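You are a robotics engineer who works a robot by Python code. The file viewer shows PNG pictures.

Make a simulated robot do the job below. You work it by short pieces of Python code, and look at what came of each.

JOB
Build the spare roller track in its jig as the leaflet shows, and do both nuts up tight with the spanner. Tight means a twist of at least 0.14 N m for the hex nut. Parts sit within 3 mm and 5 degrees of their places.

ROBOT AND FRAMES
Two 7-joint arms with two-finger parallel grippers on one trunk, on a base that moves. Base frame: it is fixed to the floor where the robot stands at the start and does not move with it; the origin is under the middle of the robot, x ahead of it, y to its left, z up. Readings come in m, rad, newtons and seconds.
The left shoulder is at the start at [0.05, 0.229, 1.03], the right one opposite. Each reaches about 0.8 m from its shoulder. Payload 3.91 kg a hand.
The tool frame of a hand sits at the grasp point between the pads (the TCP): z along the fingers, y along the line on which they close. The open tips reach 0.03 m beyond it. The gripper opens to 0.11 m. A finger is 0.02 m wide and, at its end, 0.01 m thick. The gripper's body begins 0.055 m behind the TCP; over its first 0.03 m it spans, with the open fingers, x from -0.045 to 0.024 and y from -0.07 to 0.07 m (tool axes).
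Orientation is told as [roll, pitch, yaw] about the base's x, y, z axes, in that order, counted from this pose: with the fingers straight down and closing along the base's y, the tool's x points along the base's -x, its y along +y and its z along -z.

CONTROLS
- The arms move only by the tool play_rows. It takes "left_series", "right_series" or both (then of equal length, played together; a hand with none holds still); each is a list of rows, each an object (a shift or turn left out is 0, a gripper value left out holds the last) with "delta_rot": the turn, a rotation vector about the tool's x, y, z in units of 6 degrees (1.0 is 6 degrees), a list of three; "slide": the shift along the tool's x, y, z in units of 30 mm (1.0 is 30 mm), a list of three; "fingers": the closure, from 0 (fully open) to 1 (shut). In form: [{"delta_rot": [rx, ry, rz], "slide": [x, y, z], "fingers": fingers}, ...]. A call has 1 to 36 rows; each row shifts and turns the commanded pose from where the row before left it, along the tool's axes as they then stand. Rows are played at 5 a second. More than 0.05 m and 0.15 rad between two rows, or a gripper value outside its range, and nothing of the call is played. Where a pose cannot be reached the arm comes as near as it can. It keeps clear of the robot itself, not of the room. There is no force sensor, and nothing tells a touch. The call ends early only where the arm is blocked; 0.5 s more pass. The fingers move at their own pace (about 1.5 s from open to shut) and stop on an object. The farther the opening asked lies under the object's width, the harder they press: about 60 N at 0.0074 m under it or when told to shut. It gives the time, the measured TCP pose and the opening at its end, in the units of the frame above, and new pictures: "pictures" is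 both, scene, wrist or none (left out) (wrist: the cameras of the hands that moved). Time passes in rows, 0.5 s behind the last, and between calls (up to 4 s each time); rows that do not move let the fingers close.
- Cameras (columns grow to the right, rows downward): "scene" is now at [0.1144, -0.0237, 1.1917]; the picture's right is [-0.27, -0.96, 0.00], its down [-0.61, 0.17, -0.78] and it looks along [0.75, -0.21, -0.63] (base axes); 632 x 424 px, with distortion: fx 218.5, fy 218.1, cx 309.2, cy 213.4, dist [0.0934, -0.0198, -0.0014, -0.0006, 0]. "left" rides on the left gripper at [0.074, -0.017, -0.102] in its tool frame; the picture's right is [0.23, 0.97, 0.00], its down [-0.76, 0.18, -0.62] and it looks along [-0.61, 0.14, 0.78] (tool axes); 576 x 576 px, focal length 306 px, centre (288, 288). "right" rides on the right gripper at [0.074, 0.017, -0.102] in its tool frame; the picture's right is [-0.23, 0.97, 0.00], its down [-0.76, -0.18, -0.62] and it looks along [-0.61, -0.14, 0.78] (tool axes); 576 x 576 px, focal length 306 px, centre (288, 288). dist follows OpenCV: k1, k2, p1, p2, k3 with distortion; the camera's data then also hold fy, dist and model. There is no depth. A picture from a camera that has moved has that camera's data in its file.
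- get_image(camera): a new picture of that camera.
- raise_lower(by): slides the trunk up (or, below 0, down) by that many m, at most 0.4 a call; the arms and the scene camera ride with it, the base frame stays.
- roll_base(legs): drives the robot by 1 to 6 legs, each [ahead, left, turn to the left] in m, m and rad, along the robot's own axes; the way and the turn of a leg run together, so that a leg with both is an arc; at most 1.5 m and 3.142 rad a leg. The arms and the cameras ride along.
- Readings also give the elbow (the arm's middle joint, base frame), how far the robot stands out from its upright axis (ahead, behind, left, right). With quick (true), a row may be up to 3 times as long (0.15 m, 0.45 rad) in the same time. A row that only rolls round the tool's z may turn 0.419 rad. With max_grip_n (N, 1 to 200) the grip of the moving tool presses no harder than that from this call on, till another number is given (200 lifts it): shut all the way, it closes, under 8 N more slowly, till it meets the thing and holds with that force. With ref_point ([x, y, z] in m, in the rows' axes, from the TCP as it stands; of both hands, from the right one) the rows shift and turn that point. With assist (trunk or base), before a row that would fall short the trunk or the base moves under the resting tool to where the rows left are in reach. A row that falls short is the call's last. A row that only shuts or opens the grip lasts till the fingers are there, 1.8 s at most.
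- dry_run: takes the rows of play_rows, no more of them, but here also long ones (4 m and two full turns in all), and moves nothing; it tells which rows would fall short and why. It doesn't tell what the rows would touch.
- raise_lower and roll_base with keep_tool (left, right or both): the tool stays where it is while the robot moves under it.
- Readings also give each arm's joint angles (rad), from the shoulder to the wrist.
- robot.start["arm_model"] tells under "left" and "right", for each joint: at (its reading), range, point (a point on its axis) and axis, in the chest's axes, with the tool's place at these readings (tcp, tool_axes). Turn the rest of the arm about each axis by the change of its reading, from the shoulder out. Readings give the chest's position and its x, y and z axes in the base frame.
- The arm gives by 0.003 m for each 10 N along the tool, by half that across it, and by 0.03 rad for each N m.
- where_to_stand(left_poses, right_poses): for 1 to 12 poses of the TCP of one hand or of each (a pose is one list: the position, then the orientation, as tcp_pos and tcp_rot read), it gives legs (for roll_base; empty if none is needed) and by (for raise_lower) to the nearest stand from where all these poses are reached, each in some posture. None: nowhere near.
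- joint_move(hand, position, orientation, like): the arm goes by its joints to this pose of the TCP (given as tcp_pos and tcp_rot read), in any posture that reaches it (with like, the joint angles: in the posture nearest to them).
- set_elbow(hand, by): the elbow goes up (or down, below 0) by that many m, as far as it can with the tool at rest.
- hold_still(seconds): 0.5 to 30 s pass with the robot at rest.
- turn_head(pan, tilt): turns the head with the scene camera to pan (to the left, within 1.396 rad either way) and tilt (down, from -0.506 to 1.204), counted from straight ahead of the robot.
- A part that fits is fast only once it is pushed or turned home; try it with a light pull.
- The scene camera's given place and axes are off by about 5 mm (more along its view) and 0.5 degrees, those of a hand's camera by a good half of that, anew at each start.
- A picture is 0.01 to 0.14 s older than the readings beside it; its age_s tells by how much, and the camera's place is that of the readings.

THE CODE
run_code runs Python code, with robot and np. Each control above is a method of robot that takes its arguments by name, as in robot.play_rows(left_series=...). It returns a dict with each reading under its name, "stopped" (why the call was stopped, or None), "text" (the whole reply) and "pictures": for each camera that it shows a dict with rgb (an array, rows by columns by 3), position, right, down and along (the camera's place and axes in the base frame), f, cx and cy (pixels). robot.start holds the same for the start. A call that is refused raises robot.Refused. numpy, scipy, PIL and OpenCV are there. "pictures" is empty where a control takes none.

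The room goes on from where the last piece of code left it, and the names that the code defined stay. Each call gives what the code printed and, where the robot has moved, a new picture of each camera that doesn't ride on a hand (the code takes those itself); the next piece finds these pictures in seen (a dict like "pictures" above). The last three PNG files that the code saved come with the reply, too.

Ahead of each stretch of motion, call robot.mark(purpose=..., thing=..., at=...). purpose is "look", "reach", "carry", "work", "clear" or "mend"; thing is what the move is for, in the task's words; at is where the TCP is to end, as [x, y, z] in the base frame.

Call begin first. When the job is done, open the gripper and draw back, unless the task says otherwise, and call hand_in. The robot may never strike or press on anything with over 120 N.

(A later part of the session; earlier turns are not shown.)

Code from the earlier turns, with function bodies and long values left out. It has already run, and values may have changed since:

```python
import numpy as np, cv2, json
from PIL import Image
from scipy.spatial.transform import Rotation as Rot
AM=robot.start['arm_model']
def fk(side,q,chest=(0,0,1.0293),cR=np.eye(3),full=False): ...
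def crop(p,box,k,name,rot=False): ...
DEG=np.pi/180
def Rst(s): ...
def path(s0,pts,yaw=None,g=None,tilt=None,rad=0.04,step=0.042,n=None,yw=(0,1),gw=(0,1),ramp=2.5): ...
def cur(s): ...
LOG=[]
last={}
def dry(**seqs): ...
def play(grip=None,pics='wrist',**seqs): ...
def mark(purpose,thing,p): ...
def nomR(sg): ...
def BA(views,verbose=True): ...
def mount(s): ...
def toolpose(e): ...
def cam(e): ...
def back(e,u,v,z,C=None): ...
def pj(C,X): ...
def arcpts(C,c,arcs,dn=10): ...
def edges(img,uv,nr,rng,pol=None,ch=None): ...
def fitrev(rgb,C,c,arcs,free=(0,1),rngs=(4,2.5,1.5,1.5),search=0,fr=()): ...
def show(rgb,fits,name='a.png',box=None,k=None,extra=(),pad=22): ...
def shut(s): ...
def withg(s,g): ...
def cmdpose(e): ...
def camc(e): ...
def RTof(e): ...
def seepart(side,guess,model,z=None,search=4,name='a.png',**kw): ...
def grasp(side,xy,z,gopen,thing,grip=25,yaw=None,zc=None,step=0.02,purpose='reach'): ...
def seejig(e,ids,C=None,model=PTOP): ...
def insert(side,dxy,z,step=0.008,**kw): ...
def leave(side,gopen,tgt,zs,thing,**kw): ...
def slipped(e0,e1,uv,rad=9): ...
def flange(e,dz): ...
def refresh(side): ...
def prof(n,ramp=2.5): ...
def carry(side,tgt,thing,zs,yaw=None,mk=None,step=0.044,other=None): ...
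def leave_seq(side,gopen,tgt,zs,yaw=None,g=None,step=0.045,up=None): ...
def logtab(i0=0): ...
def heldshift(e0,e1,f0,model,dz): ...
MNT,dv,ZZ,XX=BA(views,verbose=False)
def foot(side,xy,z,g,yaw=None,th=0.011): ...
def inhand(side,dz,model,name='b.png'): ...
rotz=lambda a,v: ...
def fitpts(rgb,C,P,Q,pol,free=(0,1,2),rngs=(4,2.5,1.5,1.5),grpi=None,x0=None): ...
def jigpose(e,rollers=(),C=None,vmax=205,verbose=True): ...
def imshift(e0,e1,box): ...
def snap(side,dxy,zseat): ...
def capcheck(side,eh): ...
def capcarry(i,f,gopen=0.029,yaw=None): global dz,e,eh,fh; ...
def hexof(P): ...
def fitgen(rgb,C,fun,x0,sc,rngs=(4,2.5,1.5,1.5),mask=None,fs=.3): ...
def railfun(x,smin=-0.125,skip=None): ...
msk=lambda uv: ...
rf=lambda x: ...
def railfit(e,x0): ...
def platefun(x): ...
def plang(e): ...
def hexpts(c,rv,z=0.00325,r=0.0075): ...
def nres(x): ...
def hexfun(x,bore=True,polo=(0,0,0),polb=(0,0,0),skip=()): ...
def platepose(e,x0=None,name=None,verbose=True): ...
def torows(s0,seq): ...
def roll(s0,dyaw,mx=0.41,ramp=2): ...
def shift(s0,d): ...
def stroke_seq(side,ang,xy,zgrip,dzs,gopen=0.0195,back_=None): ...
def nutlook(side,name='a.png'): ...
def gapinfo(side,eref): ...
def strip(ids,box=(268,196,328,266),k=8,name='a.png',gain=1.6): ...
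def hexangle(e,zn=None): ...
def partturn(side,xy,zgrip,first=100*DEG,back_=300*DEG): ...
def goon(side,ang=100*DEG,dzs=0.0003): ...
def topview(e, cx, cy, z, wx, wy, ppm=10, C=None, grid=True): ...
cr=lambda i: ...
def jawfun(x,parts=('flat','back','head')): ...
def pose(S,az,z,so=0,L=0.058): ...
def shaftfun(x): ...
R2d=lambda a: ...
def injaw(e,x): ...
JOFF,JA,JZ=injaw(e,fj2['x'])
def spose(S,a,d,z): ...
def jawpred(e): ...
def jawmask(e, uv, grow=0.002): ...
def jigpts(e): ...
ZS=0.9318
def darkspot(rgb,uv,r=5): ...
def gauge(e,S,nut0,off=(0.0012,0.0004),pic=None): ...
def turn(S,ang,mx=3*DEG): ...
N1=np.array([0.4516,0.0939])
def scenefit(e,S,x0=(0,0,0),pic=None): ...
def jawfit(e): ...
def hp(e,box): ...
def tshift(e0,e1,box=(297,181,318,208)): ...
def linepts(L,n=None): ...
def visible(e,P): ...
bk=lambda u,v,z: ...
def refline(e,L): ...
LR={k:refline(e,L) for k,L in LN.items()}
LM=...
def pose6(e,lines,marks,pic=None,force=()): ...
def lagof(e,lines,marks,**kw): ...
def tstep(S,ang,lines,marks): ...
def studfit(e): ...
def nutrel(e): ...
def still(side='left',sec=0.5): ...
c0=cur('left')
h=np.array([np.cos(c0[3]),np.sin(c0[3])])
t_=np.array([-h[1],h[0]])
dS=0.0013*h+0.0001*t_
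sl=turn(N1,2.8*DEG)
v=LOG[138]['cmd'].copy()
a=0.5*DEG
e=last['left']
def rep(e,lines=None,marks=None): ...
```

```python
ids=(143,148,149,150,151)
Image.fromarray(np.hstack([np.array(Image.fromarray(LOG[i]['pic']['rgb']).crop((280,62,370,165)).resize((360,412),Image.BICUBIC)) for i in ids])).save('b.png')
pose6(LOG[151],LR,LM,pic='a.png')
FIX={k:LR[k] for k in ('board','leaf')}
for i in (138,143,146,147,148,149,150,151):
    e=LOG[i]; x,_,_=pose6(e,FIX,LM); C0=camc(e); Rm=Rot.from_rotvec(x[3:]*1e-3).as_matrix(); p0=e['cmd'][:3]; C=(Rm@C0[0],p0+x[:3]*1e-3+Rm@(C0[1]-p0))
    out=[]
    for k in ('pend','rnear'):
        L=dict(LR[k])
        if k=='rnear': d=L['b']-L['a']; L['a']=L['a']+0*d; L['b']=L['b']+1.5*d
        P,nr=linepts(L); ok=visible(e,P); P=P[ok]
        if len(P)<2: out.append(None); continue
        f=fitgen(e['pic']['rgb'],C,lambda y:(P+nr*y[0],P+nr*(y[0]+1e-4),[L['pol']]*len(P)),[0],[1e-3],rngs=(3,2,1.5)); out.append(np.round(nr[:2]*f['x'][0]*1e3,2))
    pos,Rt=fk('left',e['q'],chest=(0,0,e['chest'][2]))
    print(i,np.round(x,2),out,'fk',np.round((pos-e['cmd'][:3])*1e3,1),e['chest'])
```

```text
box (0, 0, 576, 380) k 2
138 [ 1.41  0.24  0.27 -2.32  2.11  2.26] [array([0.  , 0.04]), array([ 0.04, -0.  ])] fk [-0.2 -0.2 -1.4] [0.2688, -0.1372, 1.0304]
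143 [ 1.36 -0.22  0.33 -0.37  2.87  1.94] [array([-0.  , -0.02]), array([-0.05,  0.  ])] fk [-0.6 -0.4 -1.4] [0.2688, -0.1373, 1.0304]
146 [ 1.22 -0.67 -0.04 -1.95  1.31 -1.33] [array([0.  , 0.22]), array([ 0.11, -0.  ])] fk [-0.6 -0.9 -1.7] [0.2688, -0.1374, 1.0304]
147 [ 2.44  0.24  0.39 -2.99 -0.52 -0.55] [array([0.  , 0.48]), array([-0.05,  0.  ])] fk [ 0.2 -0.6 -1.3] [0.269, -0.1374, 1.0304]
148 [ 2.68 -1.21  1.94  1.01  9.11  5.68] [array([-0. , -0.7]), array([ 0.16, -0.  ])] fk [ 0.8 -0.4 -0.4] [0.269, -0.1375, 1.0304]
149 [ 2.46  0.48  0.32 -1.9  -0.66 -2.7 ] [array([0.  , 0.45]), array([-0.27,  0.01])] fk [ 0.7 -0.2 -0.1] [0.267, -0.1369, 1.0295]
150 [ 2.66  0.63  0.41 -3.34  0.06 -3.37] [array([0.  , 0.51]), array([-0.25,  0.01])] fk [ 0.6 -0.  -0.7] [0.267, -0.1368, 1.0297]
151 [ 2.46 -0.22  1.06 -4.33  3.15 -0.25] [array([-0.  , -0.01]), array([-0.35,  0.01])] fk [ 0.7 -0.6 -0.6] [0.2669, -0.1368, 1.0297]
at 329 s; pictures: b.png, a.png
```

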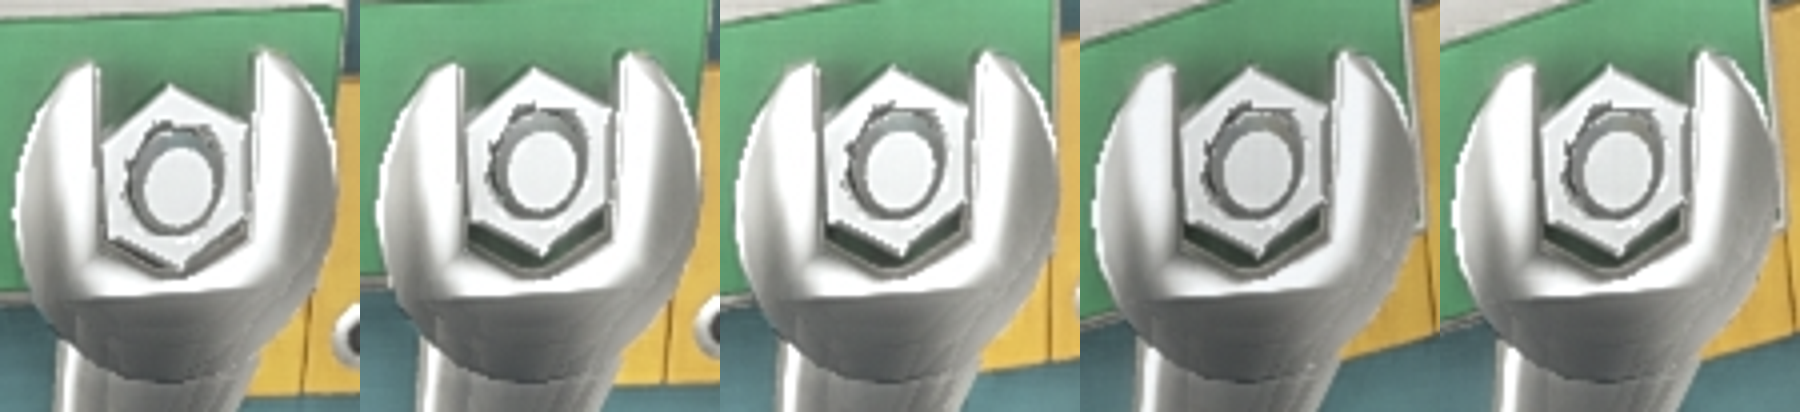

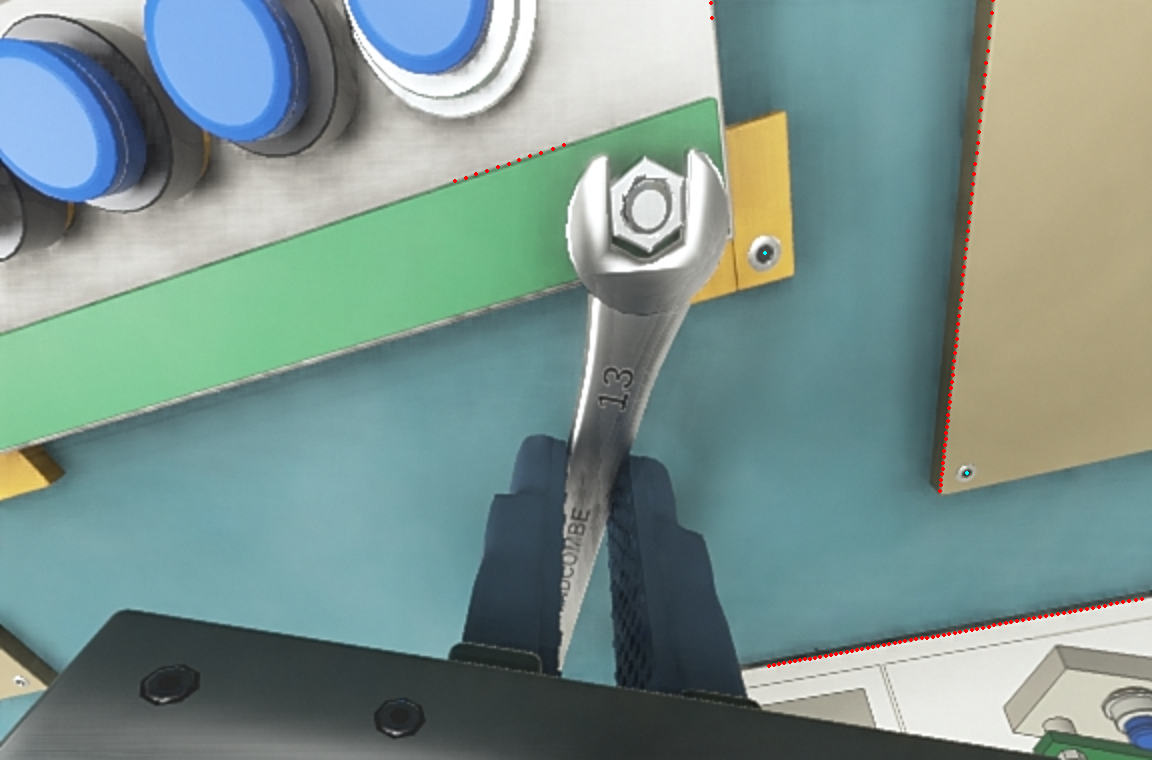

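```python
LR['rnear2']=None; del LR['rnear2']
mark('work','tighten hex nut with spanner',turn(N1,-12*DEG)[-1])
for k in range(2):
    play(left=turn(N1,-6*DEG)); lp,lj,tg=rep(last['left'])
    if lj>1.2 or last['left']['open']>0.0134: break
rep(still(sec=1.5));
ids=range(151,len(LOG))
Image.fromarray(np.hstack([np.array(Image.fromarray(LOG[i]['pic']['rgb']).crop((280,62,370,165)).resize((360,412),Image.BICUBIC)) for i in ids])).save('b.png')
pose6(last['left'],LR,LM,pic='a.png');
```

```text
#152 left t=329.2 n=2 cmd [0.5007 0.0621 0.9318] -35.7 err mm [ 1.7 -0.1  0.3] mrad [ 4.1 -2.9 13.4] open 0.0132 q [ 1.79  0.35 -1.6   1.42 -1.38  1.65 -2.67] chest z 1.0297 elbow [0.34 0.31 1.09]
#152 yaw -35.7 lag: picture 0.86 joints 0.91 deg | tang 2.04 rad 2.25 mm | tilt about handle 2.3 mrad | text [-0.31 -0.19] | ['Jfl', 'Lfr'] 0.04
     t 329.2 stud px [327.99 110.01] nut rel 3.54 0.0132
#153 left t=330.1 n=2 cmd [0.4971 0.0571 0.9318] -41.7 err mm [ 0.9  0.1 -0.7] mrad [ 1.6 -2.7 16.1] open 0.0132 q [ 1.78  0.34 -1.59  1.42 -1.38  1.65 -2.76] chest z 1.0297 elbow [0.34 0.31 1.09]
#153 yaw -41.7 lag: picture 0.91 joints 1.07 deg | tang 2.60 rad 2.04 mm | tilt about handle 2.6 mrad | text [-0.39 -0.19] | ['Jfl', 'Lfr'] 0.03
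     t 330.1 stud px [327.83 109.49] nut rel 3.43 0.0132
#154 yaw -41.7 lag: picture 0.49 joints 0.47 deg | tang 1.89 rad 2.25 mm | tilt about handle 6.2 mrad | text [-0.26 -0.15] | ['Jfl', 'Lfr'] 0.03
     t 331.6 stud px [327.5  109.89] nut rel 1.91 0.0132
box (0, 0, 576, 380) k 2
at 332 s; pictures: scene, b.png, a.png
```

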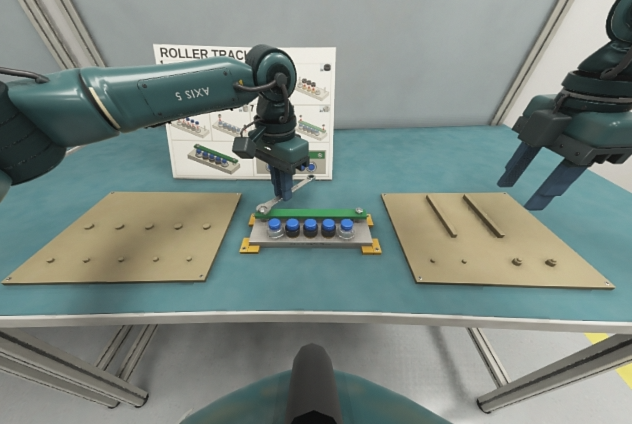

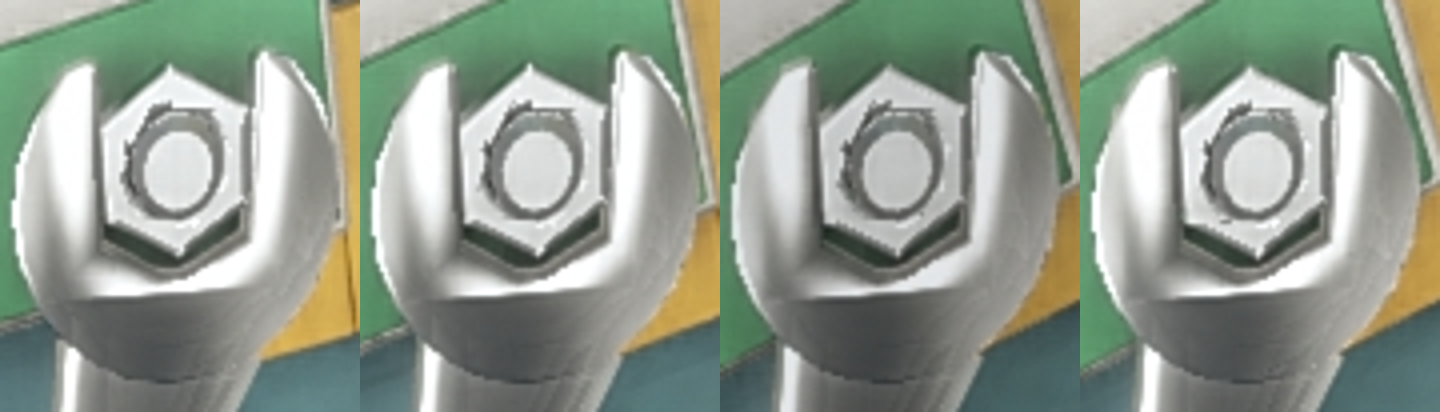

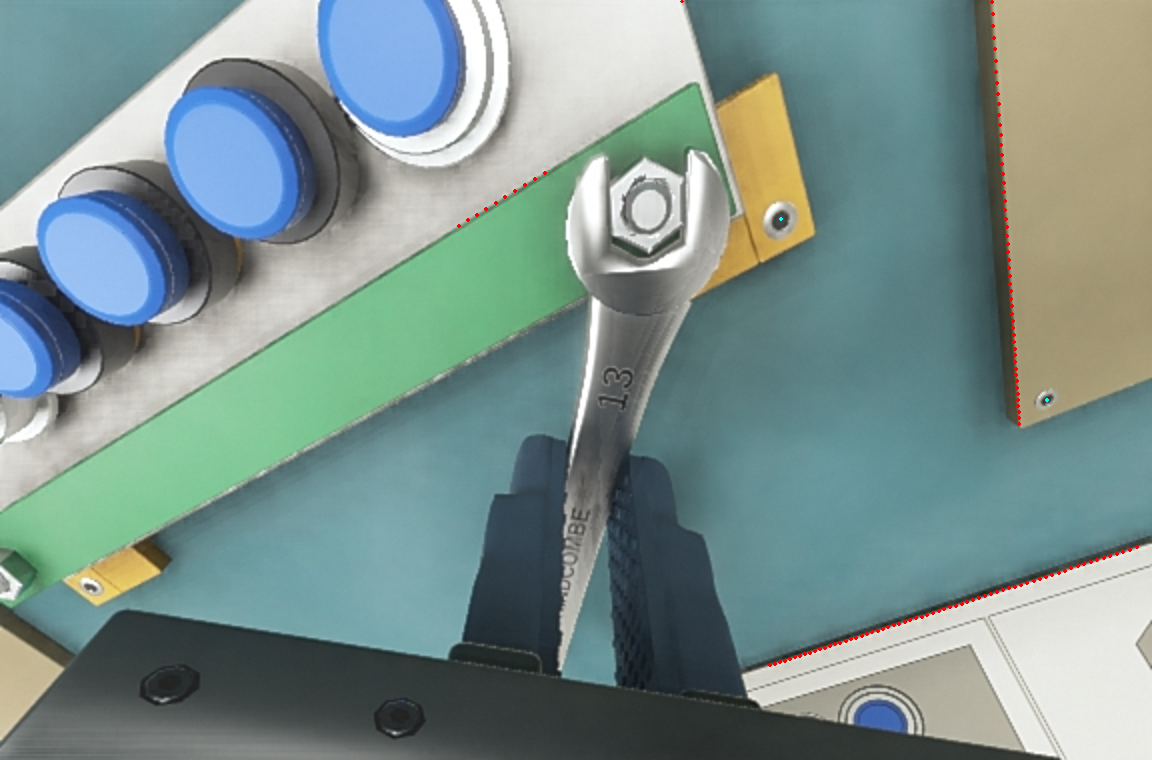

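```python
S2c=np.array([0.4483,-0.0953]); A2=(-10.3-120)*DEG
c0=cur('left'); up=c0.copy(); up[2]=0.955
pre=[up,spose(S2c,A2,0.0185,0.955),spose(S2c,A2,0.0024,ZS)]
for end in (-60,-70,-80,-90,-100):
    n=int((32-end)//25)+1
    seq=pre+[spose(S2c,a*DEG+JA,0.0024,ZS) for a in np.linspace(32,end,n+1)[1:]]
    print(end,dry(left=seq)[:230])
print([ (i,np.round(Rot.from_matrix(toolpose(LOG[i])[0]@Rst(LOG[i]['cmd']).T).as_rotvec()[2]/DEG,2),LOG[i]['q'][6]) for i in (94,95,96,97)])
print(AM['left']['range'])
```

```text
-60 left hand would fall short: row 7 (row 7: joint 7 at its end (1 is at the shoulder); short by 0.003 m and 0.052 rad; another posture of the arm reaches the last pose; with assist the robot looks for a place from which the rows are
-70 left hand would fall short: row 8 (row 8: joint 7 at its end (1 is at the shoulder); short by 0.014 m and 0.227 rad; another posture of the arm reaches the last pose; with assist the robot looks for a place from which the rows are
-80 left hand would fall short: row 8 (row 8: joint 7 at its end (1 is at the shoulder); short by 0.023 m and 0.401 rad; another posture of the arm reaches the last pose; with assist the robot looks for a place from which the rows are
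-90 left hand would fall short: row 7, 8 (row 7: joint 7 at its end (1 is at the shoulder); short by 0.01 m and 0.14 rad; another posture of the arm reaches the last pose; with assist the robot looks for a place from which the rows ar
-100 left hand would fall short: row 8, 9 (row 8: joint 7 at its end (1 is at the shoulder); short by 0.021 m and 0.367 rad; another posture of the arm reaches the last pose; with assist the robot looks for a place from which the rows 
[(94, np.float64(-0.17), np.float64(-2.478)), (95, np.float64(0.14), np.float64(-2.475)), (96, np.float64(-0.02), np.float64(-2.477)), (97, np.float64(-0.13), np.float64(-2.473))]
[[-1.15192, 2.96706], [-0.40143, 2.56563], [-2.56563, 2.56563], [0.03491, 2.51327], [-2.86234, 2.86234], [-2.00713, 2.00713], [-3.00197, 3.00197]]
at 332 s; pictures: scene
```

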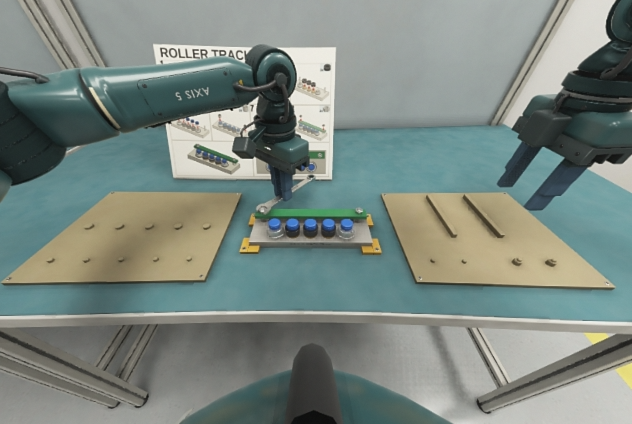

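```python
def off_seq(S,ease=3.4*DEG,dt=0.0012,dist=0.0155,zup=0.944):
    c0=cur('left'); v=turn(S,ease,mx=4*DEG)[-1]; v[:2]+=dt*np.array([-np.sin(v[3]),np.cos(v[3])])
    a=v[3]+JA-0.5*DEG; u=np.array([np.cos(a),np.sin(a),0]); p1=v[:3]-dist*u; p2=p1-0.003*u; p2[2]=zup
    return [v,v.copy()]+path(v,[p1,p2],rad=0.005,step=0.008,ramp=(1.5,1.5))
sl=off_seq(N1); print(len(sl)); mark('clear','spanner off hex nut',sl[-1]); play(left=sl); e=last['left']; lagof(e,LR,LM)
C=camc(e); x=jawpred(e)
fn=fitgen(e['pic']['rgb'],C,lambda x:hexfun(x,bore=False,polo=(-1,0,-1)),[0.4505,0.093,0.9056,-200.4*DEG,0.0063,0.004],[1e-3,1e-3,0,.05,1e-3,0],rngs=(5,3,2,1.5,1.2)); print('nut',np.round(fn['x'],5),fn['x'][3]/DEG,fn['rms'])
show(e['pic']['rgb'],[fn,dict(uv=pj(C,jawfun(x)[0]))],'b.png',box=(260,0,390,170),k=6); crop(e['pic'],(0,0,576,400),2,'a.png'); print(tshift(LOG[126],e,(300,182,316,207)))
```

```text
7
#155 left t=333.2 n=7 cmd [0.5171 0.0541 0.944 ] -38.3 err mm [-0.4 -0.6  0.3] mrad [-4.7 -2.7  1.7] open 0.0132 q [ 1.79  0.29 -1.58  1.31 -1.38  1.68 -2.78] chest z 1.0297 elbow [0.34 0.3  1.1 ]
#155 yaw -38.3 lag: picture -0.04 joints -0.03 deg | tang 0.58 rad 1.46 mm | tilt about handle -1.1 mrad | text [ 0.08 -0.1 ] | ['Jfl', 'Lfr'] 0.03
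nut [ 0.4504  0.0942  0.9056 -3.5063  0.0062  0.004 ] -200.8961848337987 0.12591014790031674
box (260, 0, 390, 170) k 6
(array([ 0.08, -0.1 ], dtype=float32), 0.97)
at 333 s; pictures: scene, b.png, a.png
```

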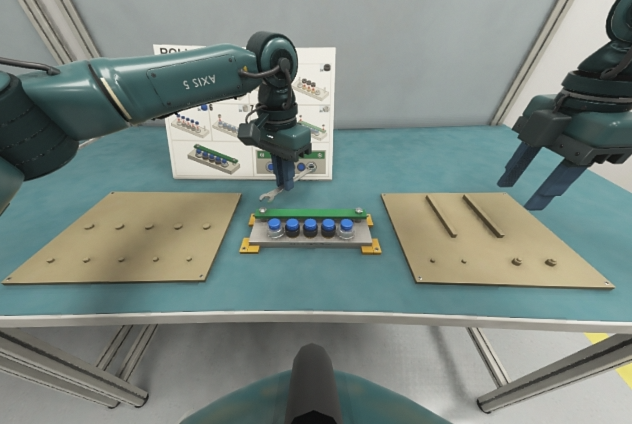

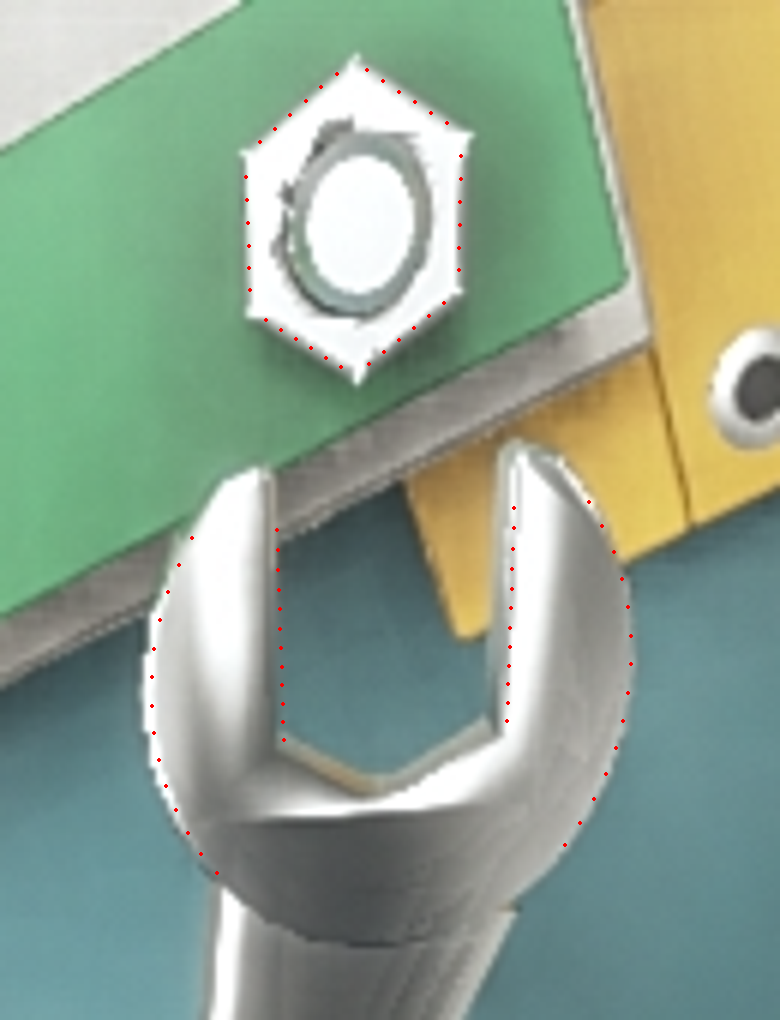

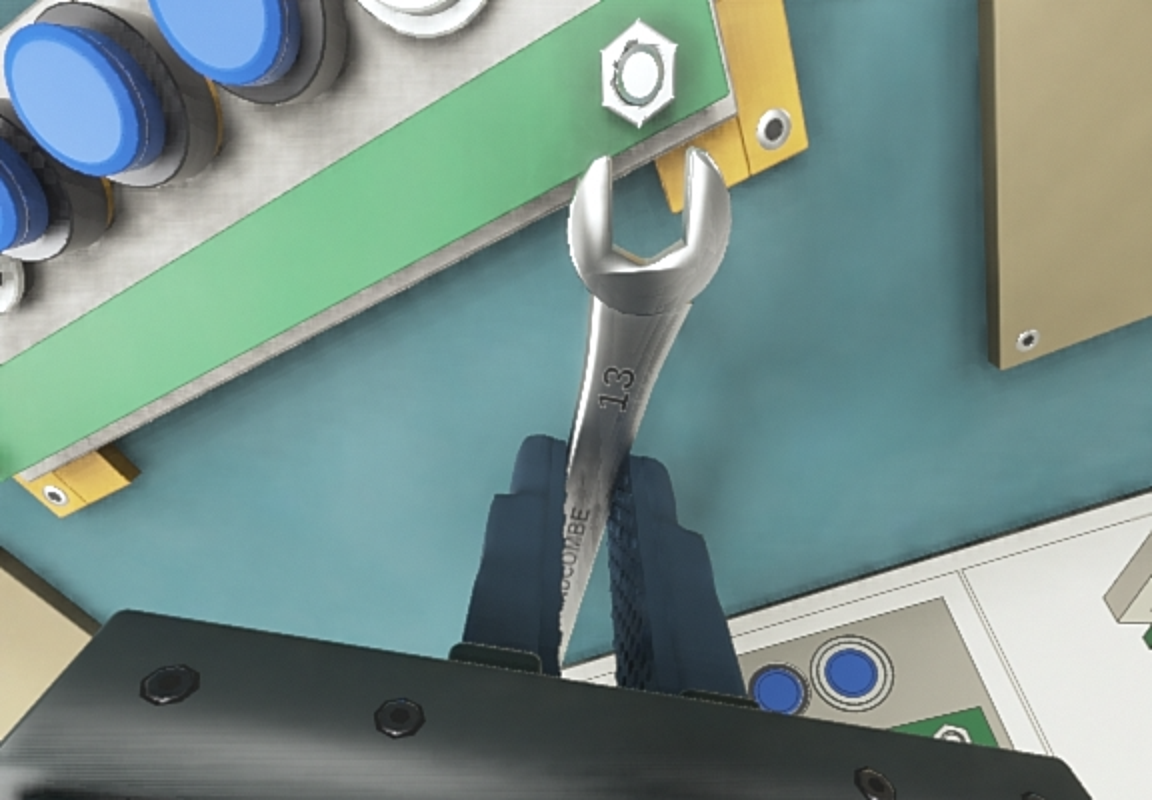

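```python
S2c=np.array([0.4479,-0.0951]); A2=-130.3*DEG
v=spose(S2c,A2,0.0185,0.941); print(v,v[3]/DEG); c0=cur('left')
sl=path(c0,[[(c0[0]+v[0])/2,(c0[1]+v[1])/2,0.951],v[:3]],yaw=v[3],yw=(0,0.92),rad=0.04,step=0.03,ramp=(2,3.5))
for s in sl: print(np.round(s[:3],4),round(s[3]/DEG,1),'jaw',np.round(s[:2]+R2d(s[3])@JOFF,3),'ring',np.round(s[:2]+R2d(s[3])@[0.094,0],3))
mark('carry','spanner',v); play(left=sl); e=last['left']; C=camc(e); x=jawpred(e)
fn=fitgen(e['pic']['rgb'],C,lambda x:hexfun(x,bore=False,polo=(-1,0,-1)),[*S2c,0.906,A2,0.0063,0.004],[1e-3,1e-3,0,.05,1e-3,0],rngs=(5,3,2,1.5,1.2)); print('nut',np.round(fn['x'],5),fn['x'][3]/DEG,fn['rms'])
u=np.array([np.cos(x[3]),np.sin(x[3])]); r=fn['x'][:2]-x[:2]; print('nut in jaw frame',r@u,r@[-u[1],u[0]])
show(e['pic']['rgb'],[fn,dict(uv=pj(C,jawfun(x)[0]))],'b.png',box=(260,0,390,170),k=6); crop(e['pic'],(0,0,576,400),2,'a.png'); print(tshift(LOG[126],e,(300,182,316,207)))
```

```text
[ 0.5064 -0.0495  0.941   0.5627  0.      0.      0.    ] 32.24132043899566
[0.5169 0.0516 0.9443] -36.4 jaw [0.471 0.083] ring [ 0.593 -0.004]
[0.5161 0.0438 0.9454] -30.6 jaw [0.467 0.071] ring [ 0.597 -0.004]
[0.515  0.0335 0.9466] -23.0 jaw [0.463 0.054] ring [ 0.602 -0.003]
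[0.5139 0.0232 0.9475] -15.4 jaw [0.459 0.036] ring [ 0.605 -0.002]
[0.5129 0.0128 0.9478] -7.8 jaw [0.457 0.019] ring [0.606 0.   ]
[0.5118 0.0025 0.9478] -0.2 jaw [0.456 0.001] ring [0.606 0.002]
[ 0.5107 -0.0079  0.9473] 7.5 jaw [ 0.455 -0.017] ring [0.604 0.004]
[ 0.5097 -0.0182  0.9463] 15.1 jaw [ 0.456 -0.035] ring [0.6   0.006]
[ 0.5086 -0.0285  0.9449] 22.7 jaw [ 0.457 -0.052] ring [0.595 0.008]
[ 0.5075 -0.0387  0.9431] 30.3 jaw [ 0.46  -0.069] ring [0.589 0.009]
[ 0.5069 -0.0453  0.9418] 32.2 jaw [ 0.46  -0.077] ring [0.586 0.005]
[ 0.5065 -0.0486  0.9412] 32.2 jaw [ 0.46 -0.08] ring [0.586 0.002]
[ 0.5064 -0.0495  0.941 ] 32.2 jaw [ 0.46  -0.081] ring [0.586 0.001]
#156 left t=336.2 n=13 cmd [ 0.5064 -0.0495  0.941 ] 32.2 err mm [ 0.5  0.  -0.8] mrad [-0.5  0.8  0.3] open 0.0132 q [ 1.84 -0.01 -1.65  1.07 -1.3   1.62 -1.49] chest z 1.0281 elbow [0.35 0.21 1.11]
nut [ 0.4461 -0.0951  0.906  -2.2945  0.0063  0.004 ] -131.46490598169297 0.0708532630499035
nut in jaw frame 0.01969279921878123 -0.001334238786933171
box (260, 0, 390, 170) k 6
(array([ 0.09, -0.12], dtype=float32), 0.99)
at 336 s; pictures: scene, b.png, a.png
```

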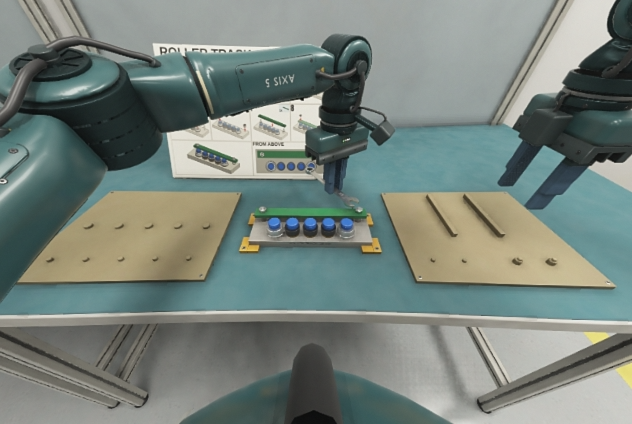

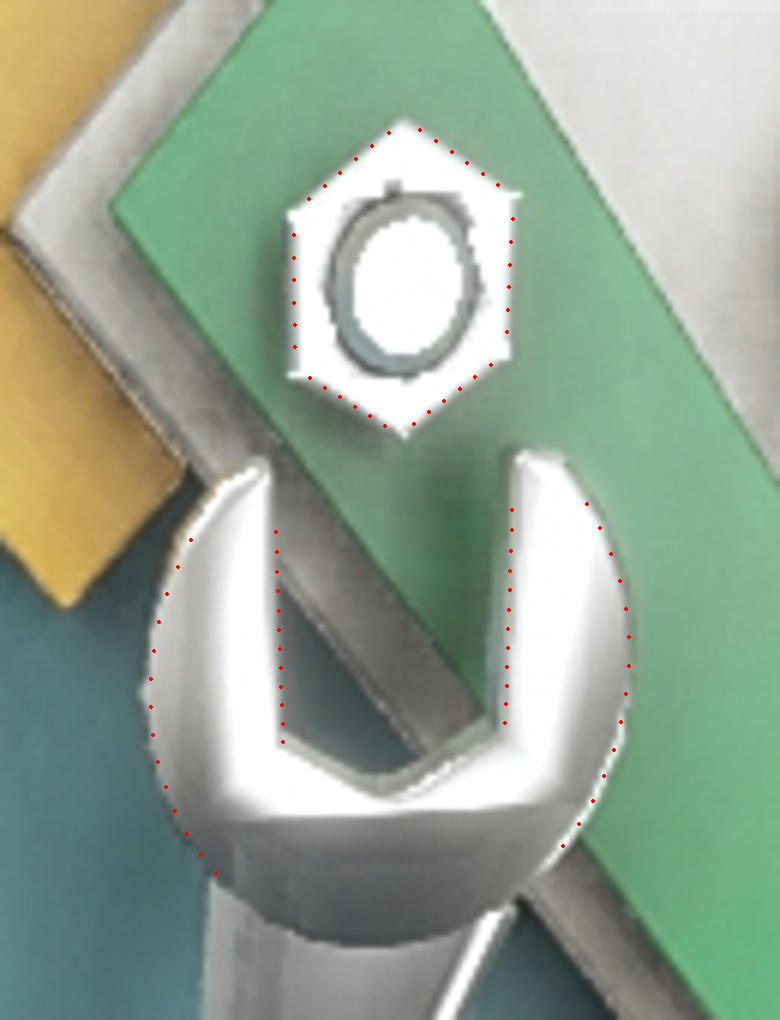

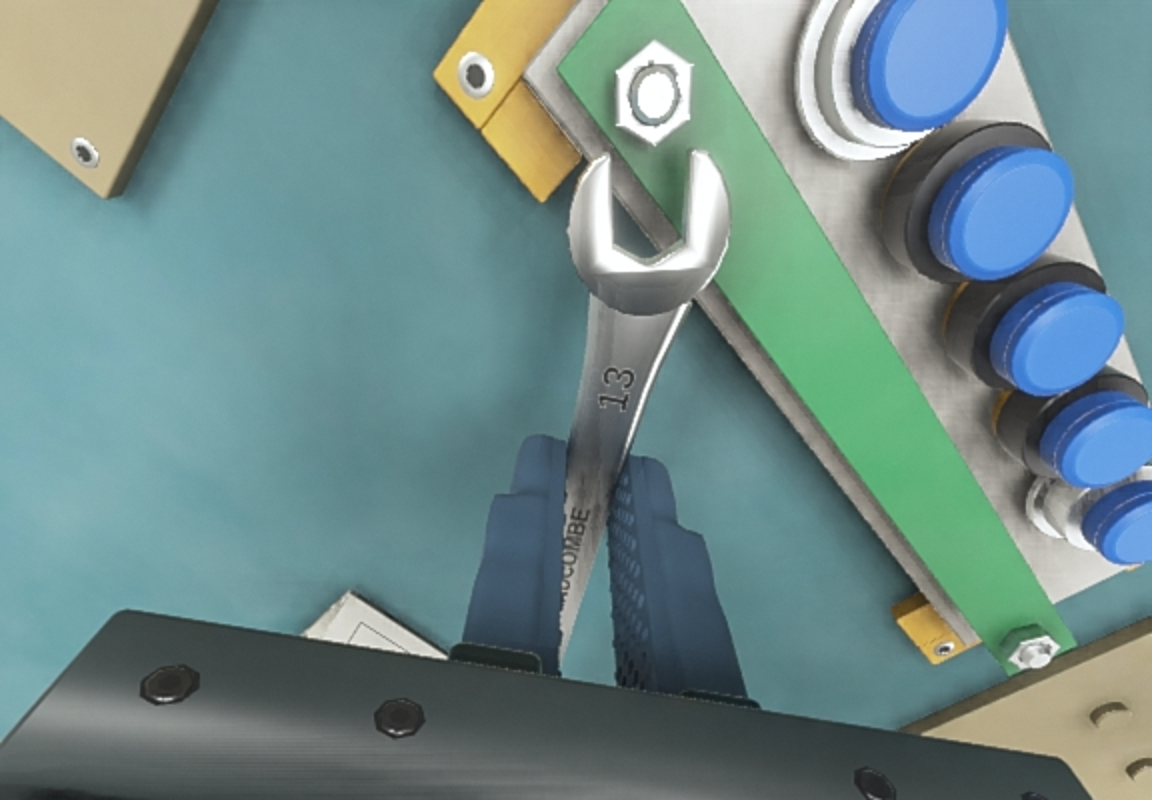

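```python
e=LOG[156]; C=camc(e); bk=lambda u,v,z:back(e,u/2,v/2,z,C)
LN2={'rboard':dict(a=bk(207,5,0.8678),b=bk(110,192,0.8678),pol=(0,0,0)),
     'rfar':dict(a=bk(107,196,0.8678),b=bk(5,124,0.8678),pol=(0,0,0)),
     'rnear':dict(a=bk(686,4,0.8995),b=bk(1058,620,0.8995),pol=(0,0,0)),
     'rend':dict(a=bk(560,66,0.8995),b=bk(606,5,0.8995),pol=(0,0,0))}
def jawmask_all(e,uv,grow=0.002): return np.ones(len(uv),bool)
LR2={k:refline(e,L) for k,L in LN2.items()}
L=LR2['rboard']; d=L['a']-L['b']; L['a']=L['b']+d/np.linalg.norm(d)*0.12
L=LR2['rfar']; d=L['b']-L['a']; L['b']=L['a']+d/np.linalg.norm(d)*0.12
LM2={k:back(e,*darkspot(e['pic']['rgb'],np.array(uv)/2,r),XX[k][2],C) for k,uv,r in (('Jfr',(476,74),5),('Rfl',(85,153),4),('Jfl',(944,649),3))}
print({k:np.round((LM2[k]-XX[k])*1e3,2) for k in LM2})
N2=np.array([0.4463,-0.0952]); A2=-131.3*DEG; ZS2=0.9323
def on_seq(S,a,z):
    v0=spose(S,a,0.018,z); v1=spose(S,a,0.0022,z)
    return path(cur('left'),[v0[:3],v1[:3]],yaw=v1[3],yw=(0,.3),rad=0.003,step=0.005,ramp=(1.5,2.5))
sl=on_seq(N2,A2,ZS2); mark('work','spanner on hex nut',sl[-1]); play(left=sl); e=last['left']; rep(e,LR2,LM2)
pose6(e,LR2,LM2,pic='a.png'); print(pose6(e,LR2,LM2)[0])
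Image.fromarray(np.hstack([np.array(Image.fromarray(LOG[i]['pic']['rgb']).crop((280,62,370,165)).resize((540,618),Image.BICUBIC)) for i in (120,e['i'])])).save('b.png')
```

```text
24 [1.08 0.18] 0.06
11 [-1.27  1.07] 0.05
97 [ 0.28 -0.99] 0.08
5 [-0.44 -0.11] 0.06
{'Jfr': array([-0.62,  0.85,  0.  ]), 'Rfl': array([1.19, 0.59, 0.  ]), 'Jfl': array([-0.21,  2.84,  0.  ])}
#157 left t=337.8 n=7 cmd [ 0.4949 -0.0628  0.9323] 31.2 err mm [-0.2 -0.8 -0.6] mrad [-1.2 -1.9  4.7] open 0.0132 q [ 1.83 -0.03 -1.65  1.1  -1.3   1.61 -1.46] chest z 1.0281 elbow [0.35 0.2  1.1 ]
#157 yaw 31.2 lag: picture 0.13 joints 0.23 deg | tang 0.41 rad 0.24 mm | tilt about handle -0.1 mrad | text [ 0.15 -0.1 ] | ['Jfr', 'Rfl', 'Jfl'] 0.04
     t 337.8 stud px [325.48 108.69] nut rel 1.12 0.0132
box (0, 0, 576, 380) k 2
[-0.0078  0.4698  0.0381  3.1903 -1.638  -2.5976]
at 338 s; pictures: scene, a.png, b.png
```

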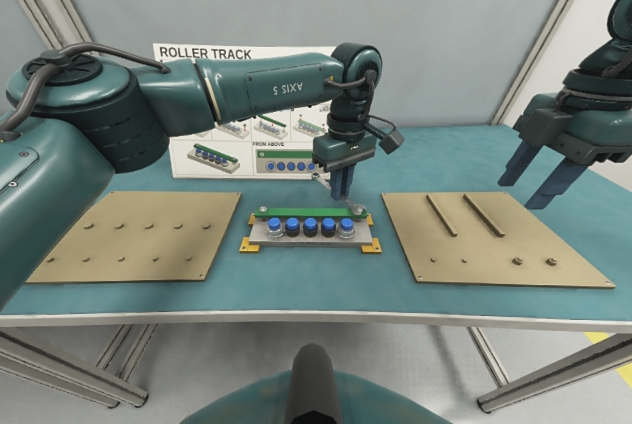

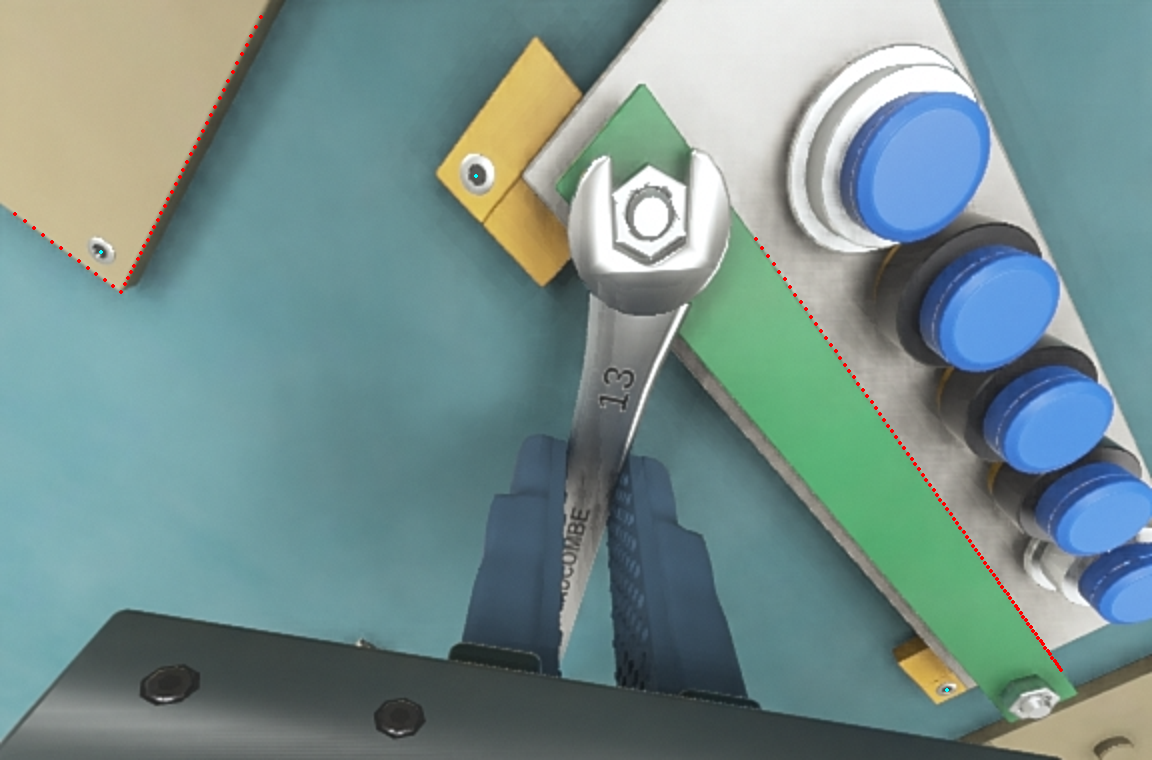

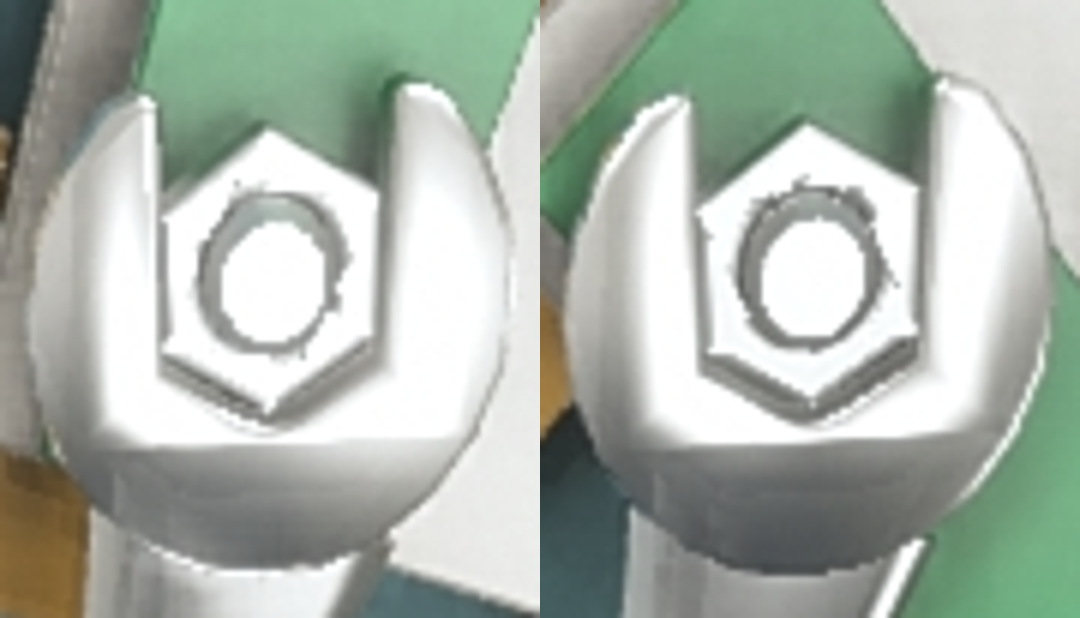

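```python
NC2=np.array([0.4464,-0.0949])
def sweep(S,ang,mx=4.5*DEG):
    c0=cur('left'); n=1
    while True:
        u=prof(n,1.5)
        if np.abs(np.diff(np.r_[0,u])*ang).max()<=mx: break
        n+=1
    sl=[]
    for t in u:
        v=c0.copy(); a=ang*t; v[3]+=a; v[:2]=S+R2d(a)@(c0[:2]-S); sl.append(v)
    return sl
print(dry(left=turn(NC2,-76*DEG,mx=19*DEG)))
mark('work','tighten hex nut with spanner',turn(NC2,-76*DEG)[-1])
for k in range(2):
    play(left=sweep(NC2,-38*DEG)); lp,lj,tg=rep(last['left'],LR2,LM2)
    if lj>0.8 or last['left']['open']>0.0134 or last['r']['stopped']: break
e=last['left']; pose6(e,LR2,LM2,pic='a.png')
Image.fromarray(np.hstack([np.array(Image.fromarray(LOG[i]['pic']['rgb']).crop((280,62,370,165)).resize((450,515),Image.BICUBIC)) for i in range(157,len(LOG))])).save('b.png')
```

```text
every row is in reach
#158 left t=340.1 n=10 cmd [ 0.5043 -0.0995  0.9323] -6.8 err mm [ 0.7  1.5 -1.2] mrad [ 0.9 -1.1 10. ] open 0.0132 q [ 1.8  -0.18 -1.61  0.88 -1.35  1.65 -2.18] chest z 1.0281 elbow [0.34 0.15 1.1 ]
#158 yaw -6.8 lag: picture 0.80 joints 0.51 deg | tang 0.23 rad 0.65 mm | tilt about handle 9.9 mrad | text [-0.03 -0.12] | ['Jfr', 'Rfl'] 0.05
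     t 340.1 stud px [325.   108.42] nut rel 2.77 0.0132
#159 left t=342.4 n=10 cmd [ 0.4892 -0.1342  0.9323] -44.8 err mm [ 1.5 -0.6  0.1] mrad [ 2.8 -1.4  8.2] open 0.0132 q [ 1.78 -0.3  -1.58  0.78 -1.38  1.66 -2.83] chest z 1.0281 elbow [0.34 0.12 1.09]
#159 yaw -44.8 lag: picture 0.52 joints 0.51 deg | tang 1.53 rad 0.55 mm | tilt about handle 3.0 mrad | text [-0.05 -0.07] | [] 0.03
     t 342.4 stud px [324.78 108.52] nut rel 2.37 0.0132
box (0, 0, 576, 380) k 2
at 342 s; pictures: scene, a.png, b.png
```

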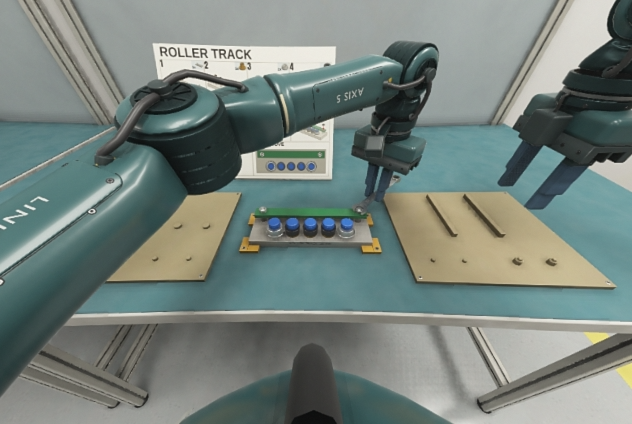

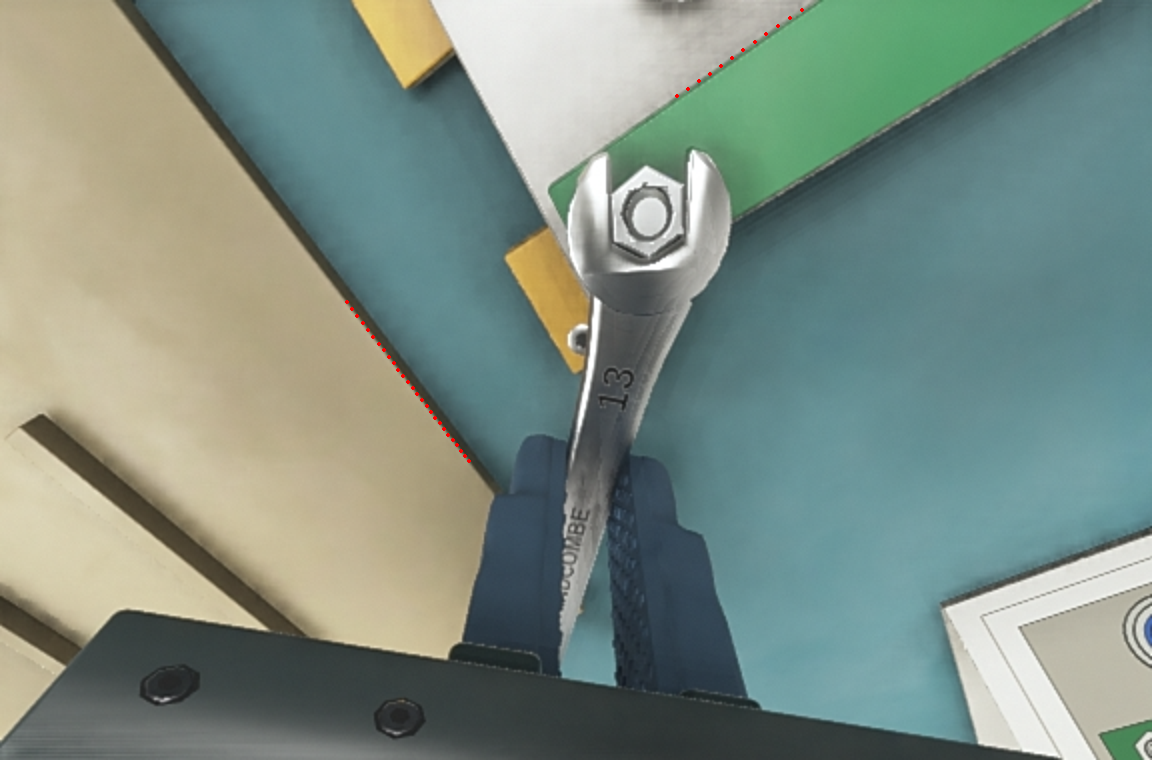

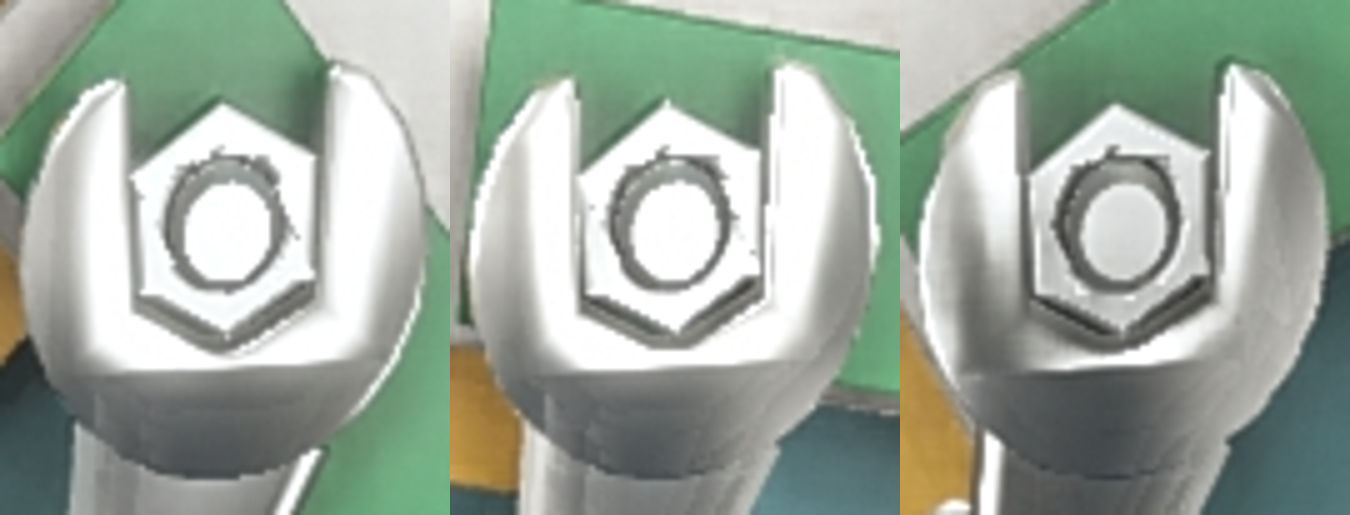

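```python
c0=cur('left'); v=turn(NC2,3.2*DEG,mx=4*DEG)[-1]; v[:2]+=0.0005*np.array([-np.sin(v[3]),np.cos(v[3])])
a=v[3]+JA; u=np.array([np.cos(a),np.sin(a),0]); A2b=-144.0*DEG
sl=[v]+path(v,[v[:3]-0.018*u+[0,0,0.001]],step=0.008,ramp=(1.5,1))
s0=sl[-1]; vend=spose(N2,A2b,0.0195,ZS2+0.001); ang=vend[3]-s0[3]; print(ang/DEG)
U=prof(10,(1.5,3)) if True else None
full=NC2+R2d(ang)@(s0[:2]-NC2)
for t in U:
    w=s0.copy(); w[3]+=ang*t; w[:2]=NC2+R2d(ang*t)@(s0[:2]-NC2)+t*(vend[:2]-full); sl.append(w)
print(np.round(np.diff([s[3] for s in sl]),3),np.round((vend[:2]-full)*1e3,1))
assert np.abs(np.diff([s[3] for s in sl])).max()<0.148
mark('work','spanner on hex nut',vend); play(left=sl); e=last['left']; C=camc(e); x=jawpred(e)
fn=fitgen(e['pic']['rgb'],C,lambda x:hexfun(x,bore=False,polo=(-1,0,-1)),[*N2,0.9058,A2b,0.0063,0.004],[1e-3,1e-3,0,.05,1e-3,0],rngs=(5,3,2,1.5,1.2)); print('nut',np.round(fn['x'],5),fn['x'][3]/DEG,fn['rms'])
u=np.array([np.cos(x[3]),np.sin(x[3])]); r=fn['x'][:2]-x[:2]; print('nut in jaw frame',r@u,r@[-u[1],u[0]]); lagof(e,LR2,LM2)
show(e['pic']['rgb'],[fn,dict(uv=pj(C,jawfun(x)[0]))],'b.png',box=(260,0,390,170),k=6); crop(e['pic'],(0,0,576,400),2,'a.png')
```

```text
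60.10000000000003
[0.    0.    0.    0.    0.045 0.134 0.134 0.134 0.134 0.134 0.134 0.112 0.067 0.022] [-0.3 -0.9]
#160 left t=345.8 n=15 cmd [ 0.5148 -0.0641  0.9333] 18.5 err mm [-0.3 -1.5 -1.6] mrad [3.1 3.2 6.4] open 0.0132 q [ 1.79 -0.08 -1.63  0.97 -1.34  1.63 -1.76] chest z 1.035 elbow [0.35 0.19 1.1 ]
nut [ 0.4461 -0.0953  0.9058 -2.5295  0.0063  0.004 ] -144.92956180926046 0.08851765024790217
nut in jaw frame 0.0197387086530889 -7.1253206775202e-05
#160 yaw 18.5 lag: picture 0.35 joints 0.41 deg | tang -0.17 rad -0.01 mm | tilt about handle 5.1 mrad | text [0.12 0.01] | ['Jfr', 'Rfl', 'Jfl'] 0.03
box (260, 0, 390, 170) k 6
at 346 s; pictures: scene, b.png, a.png
```

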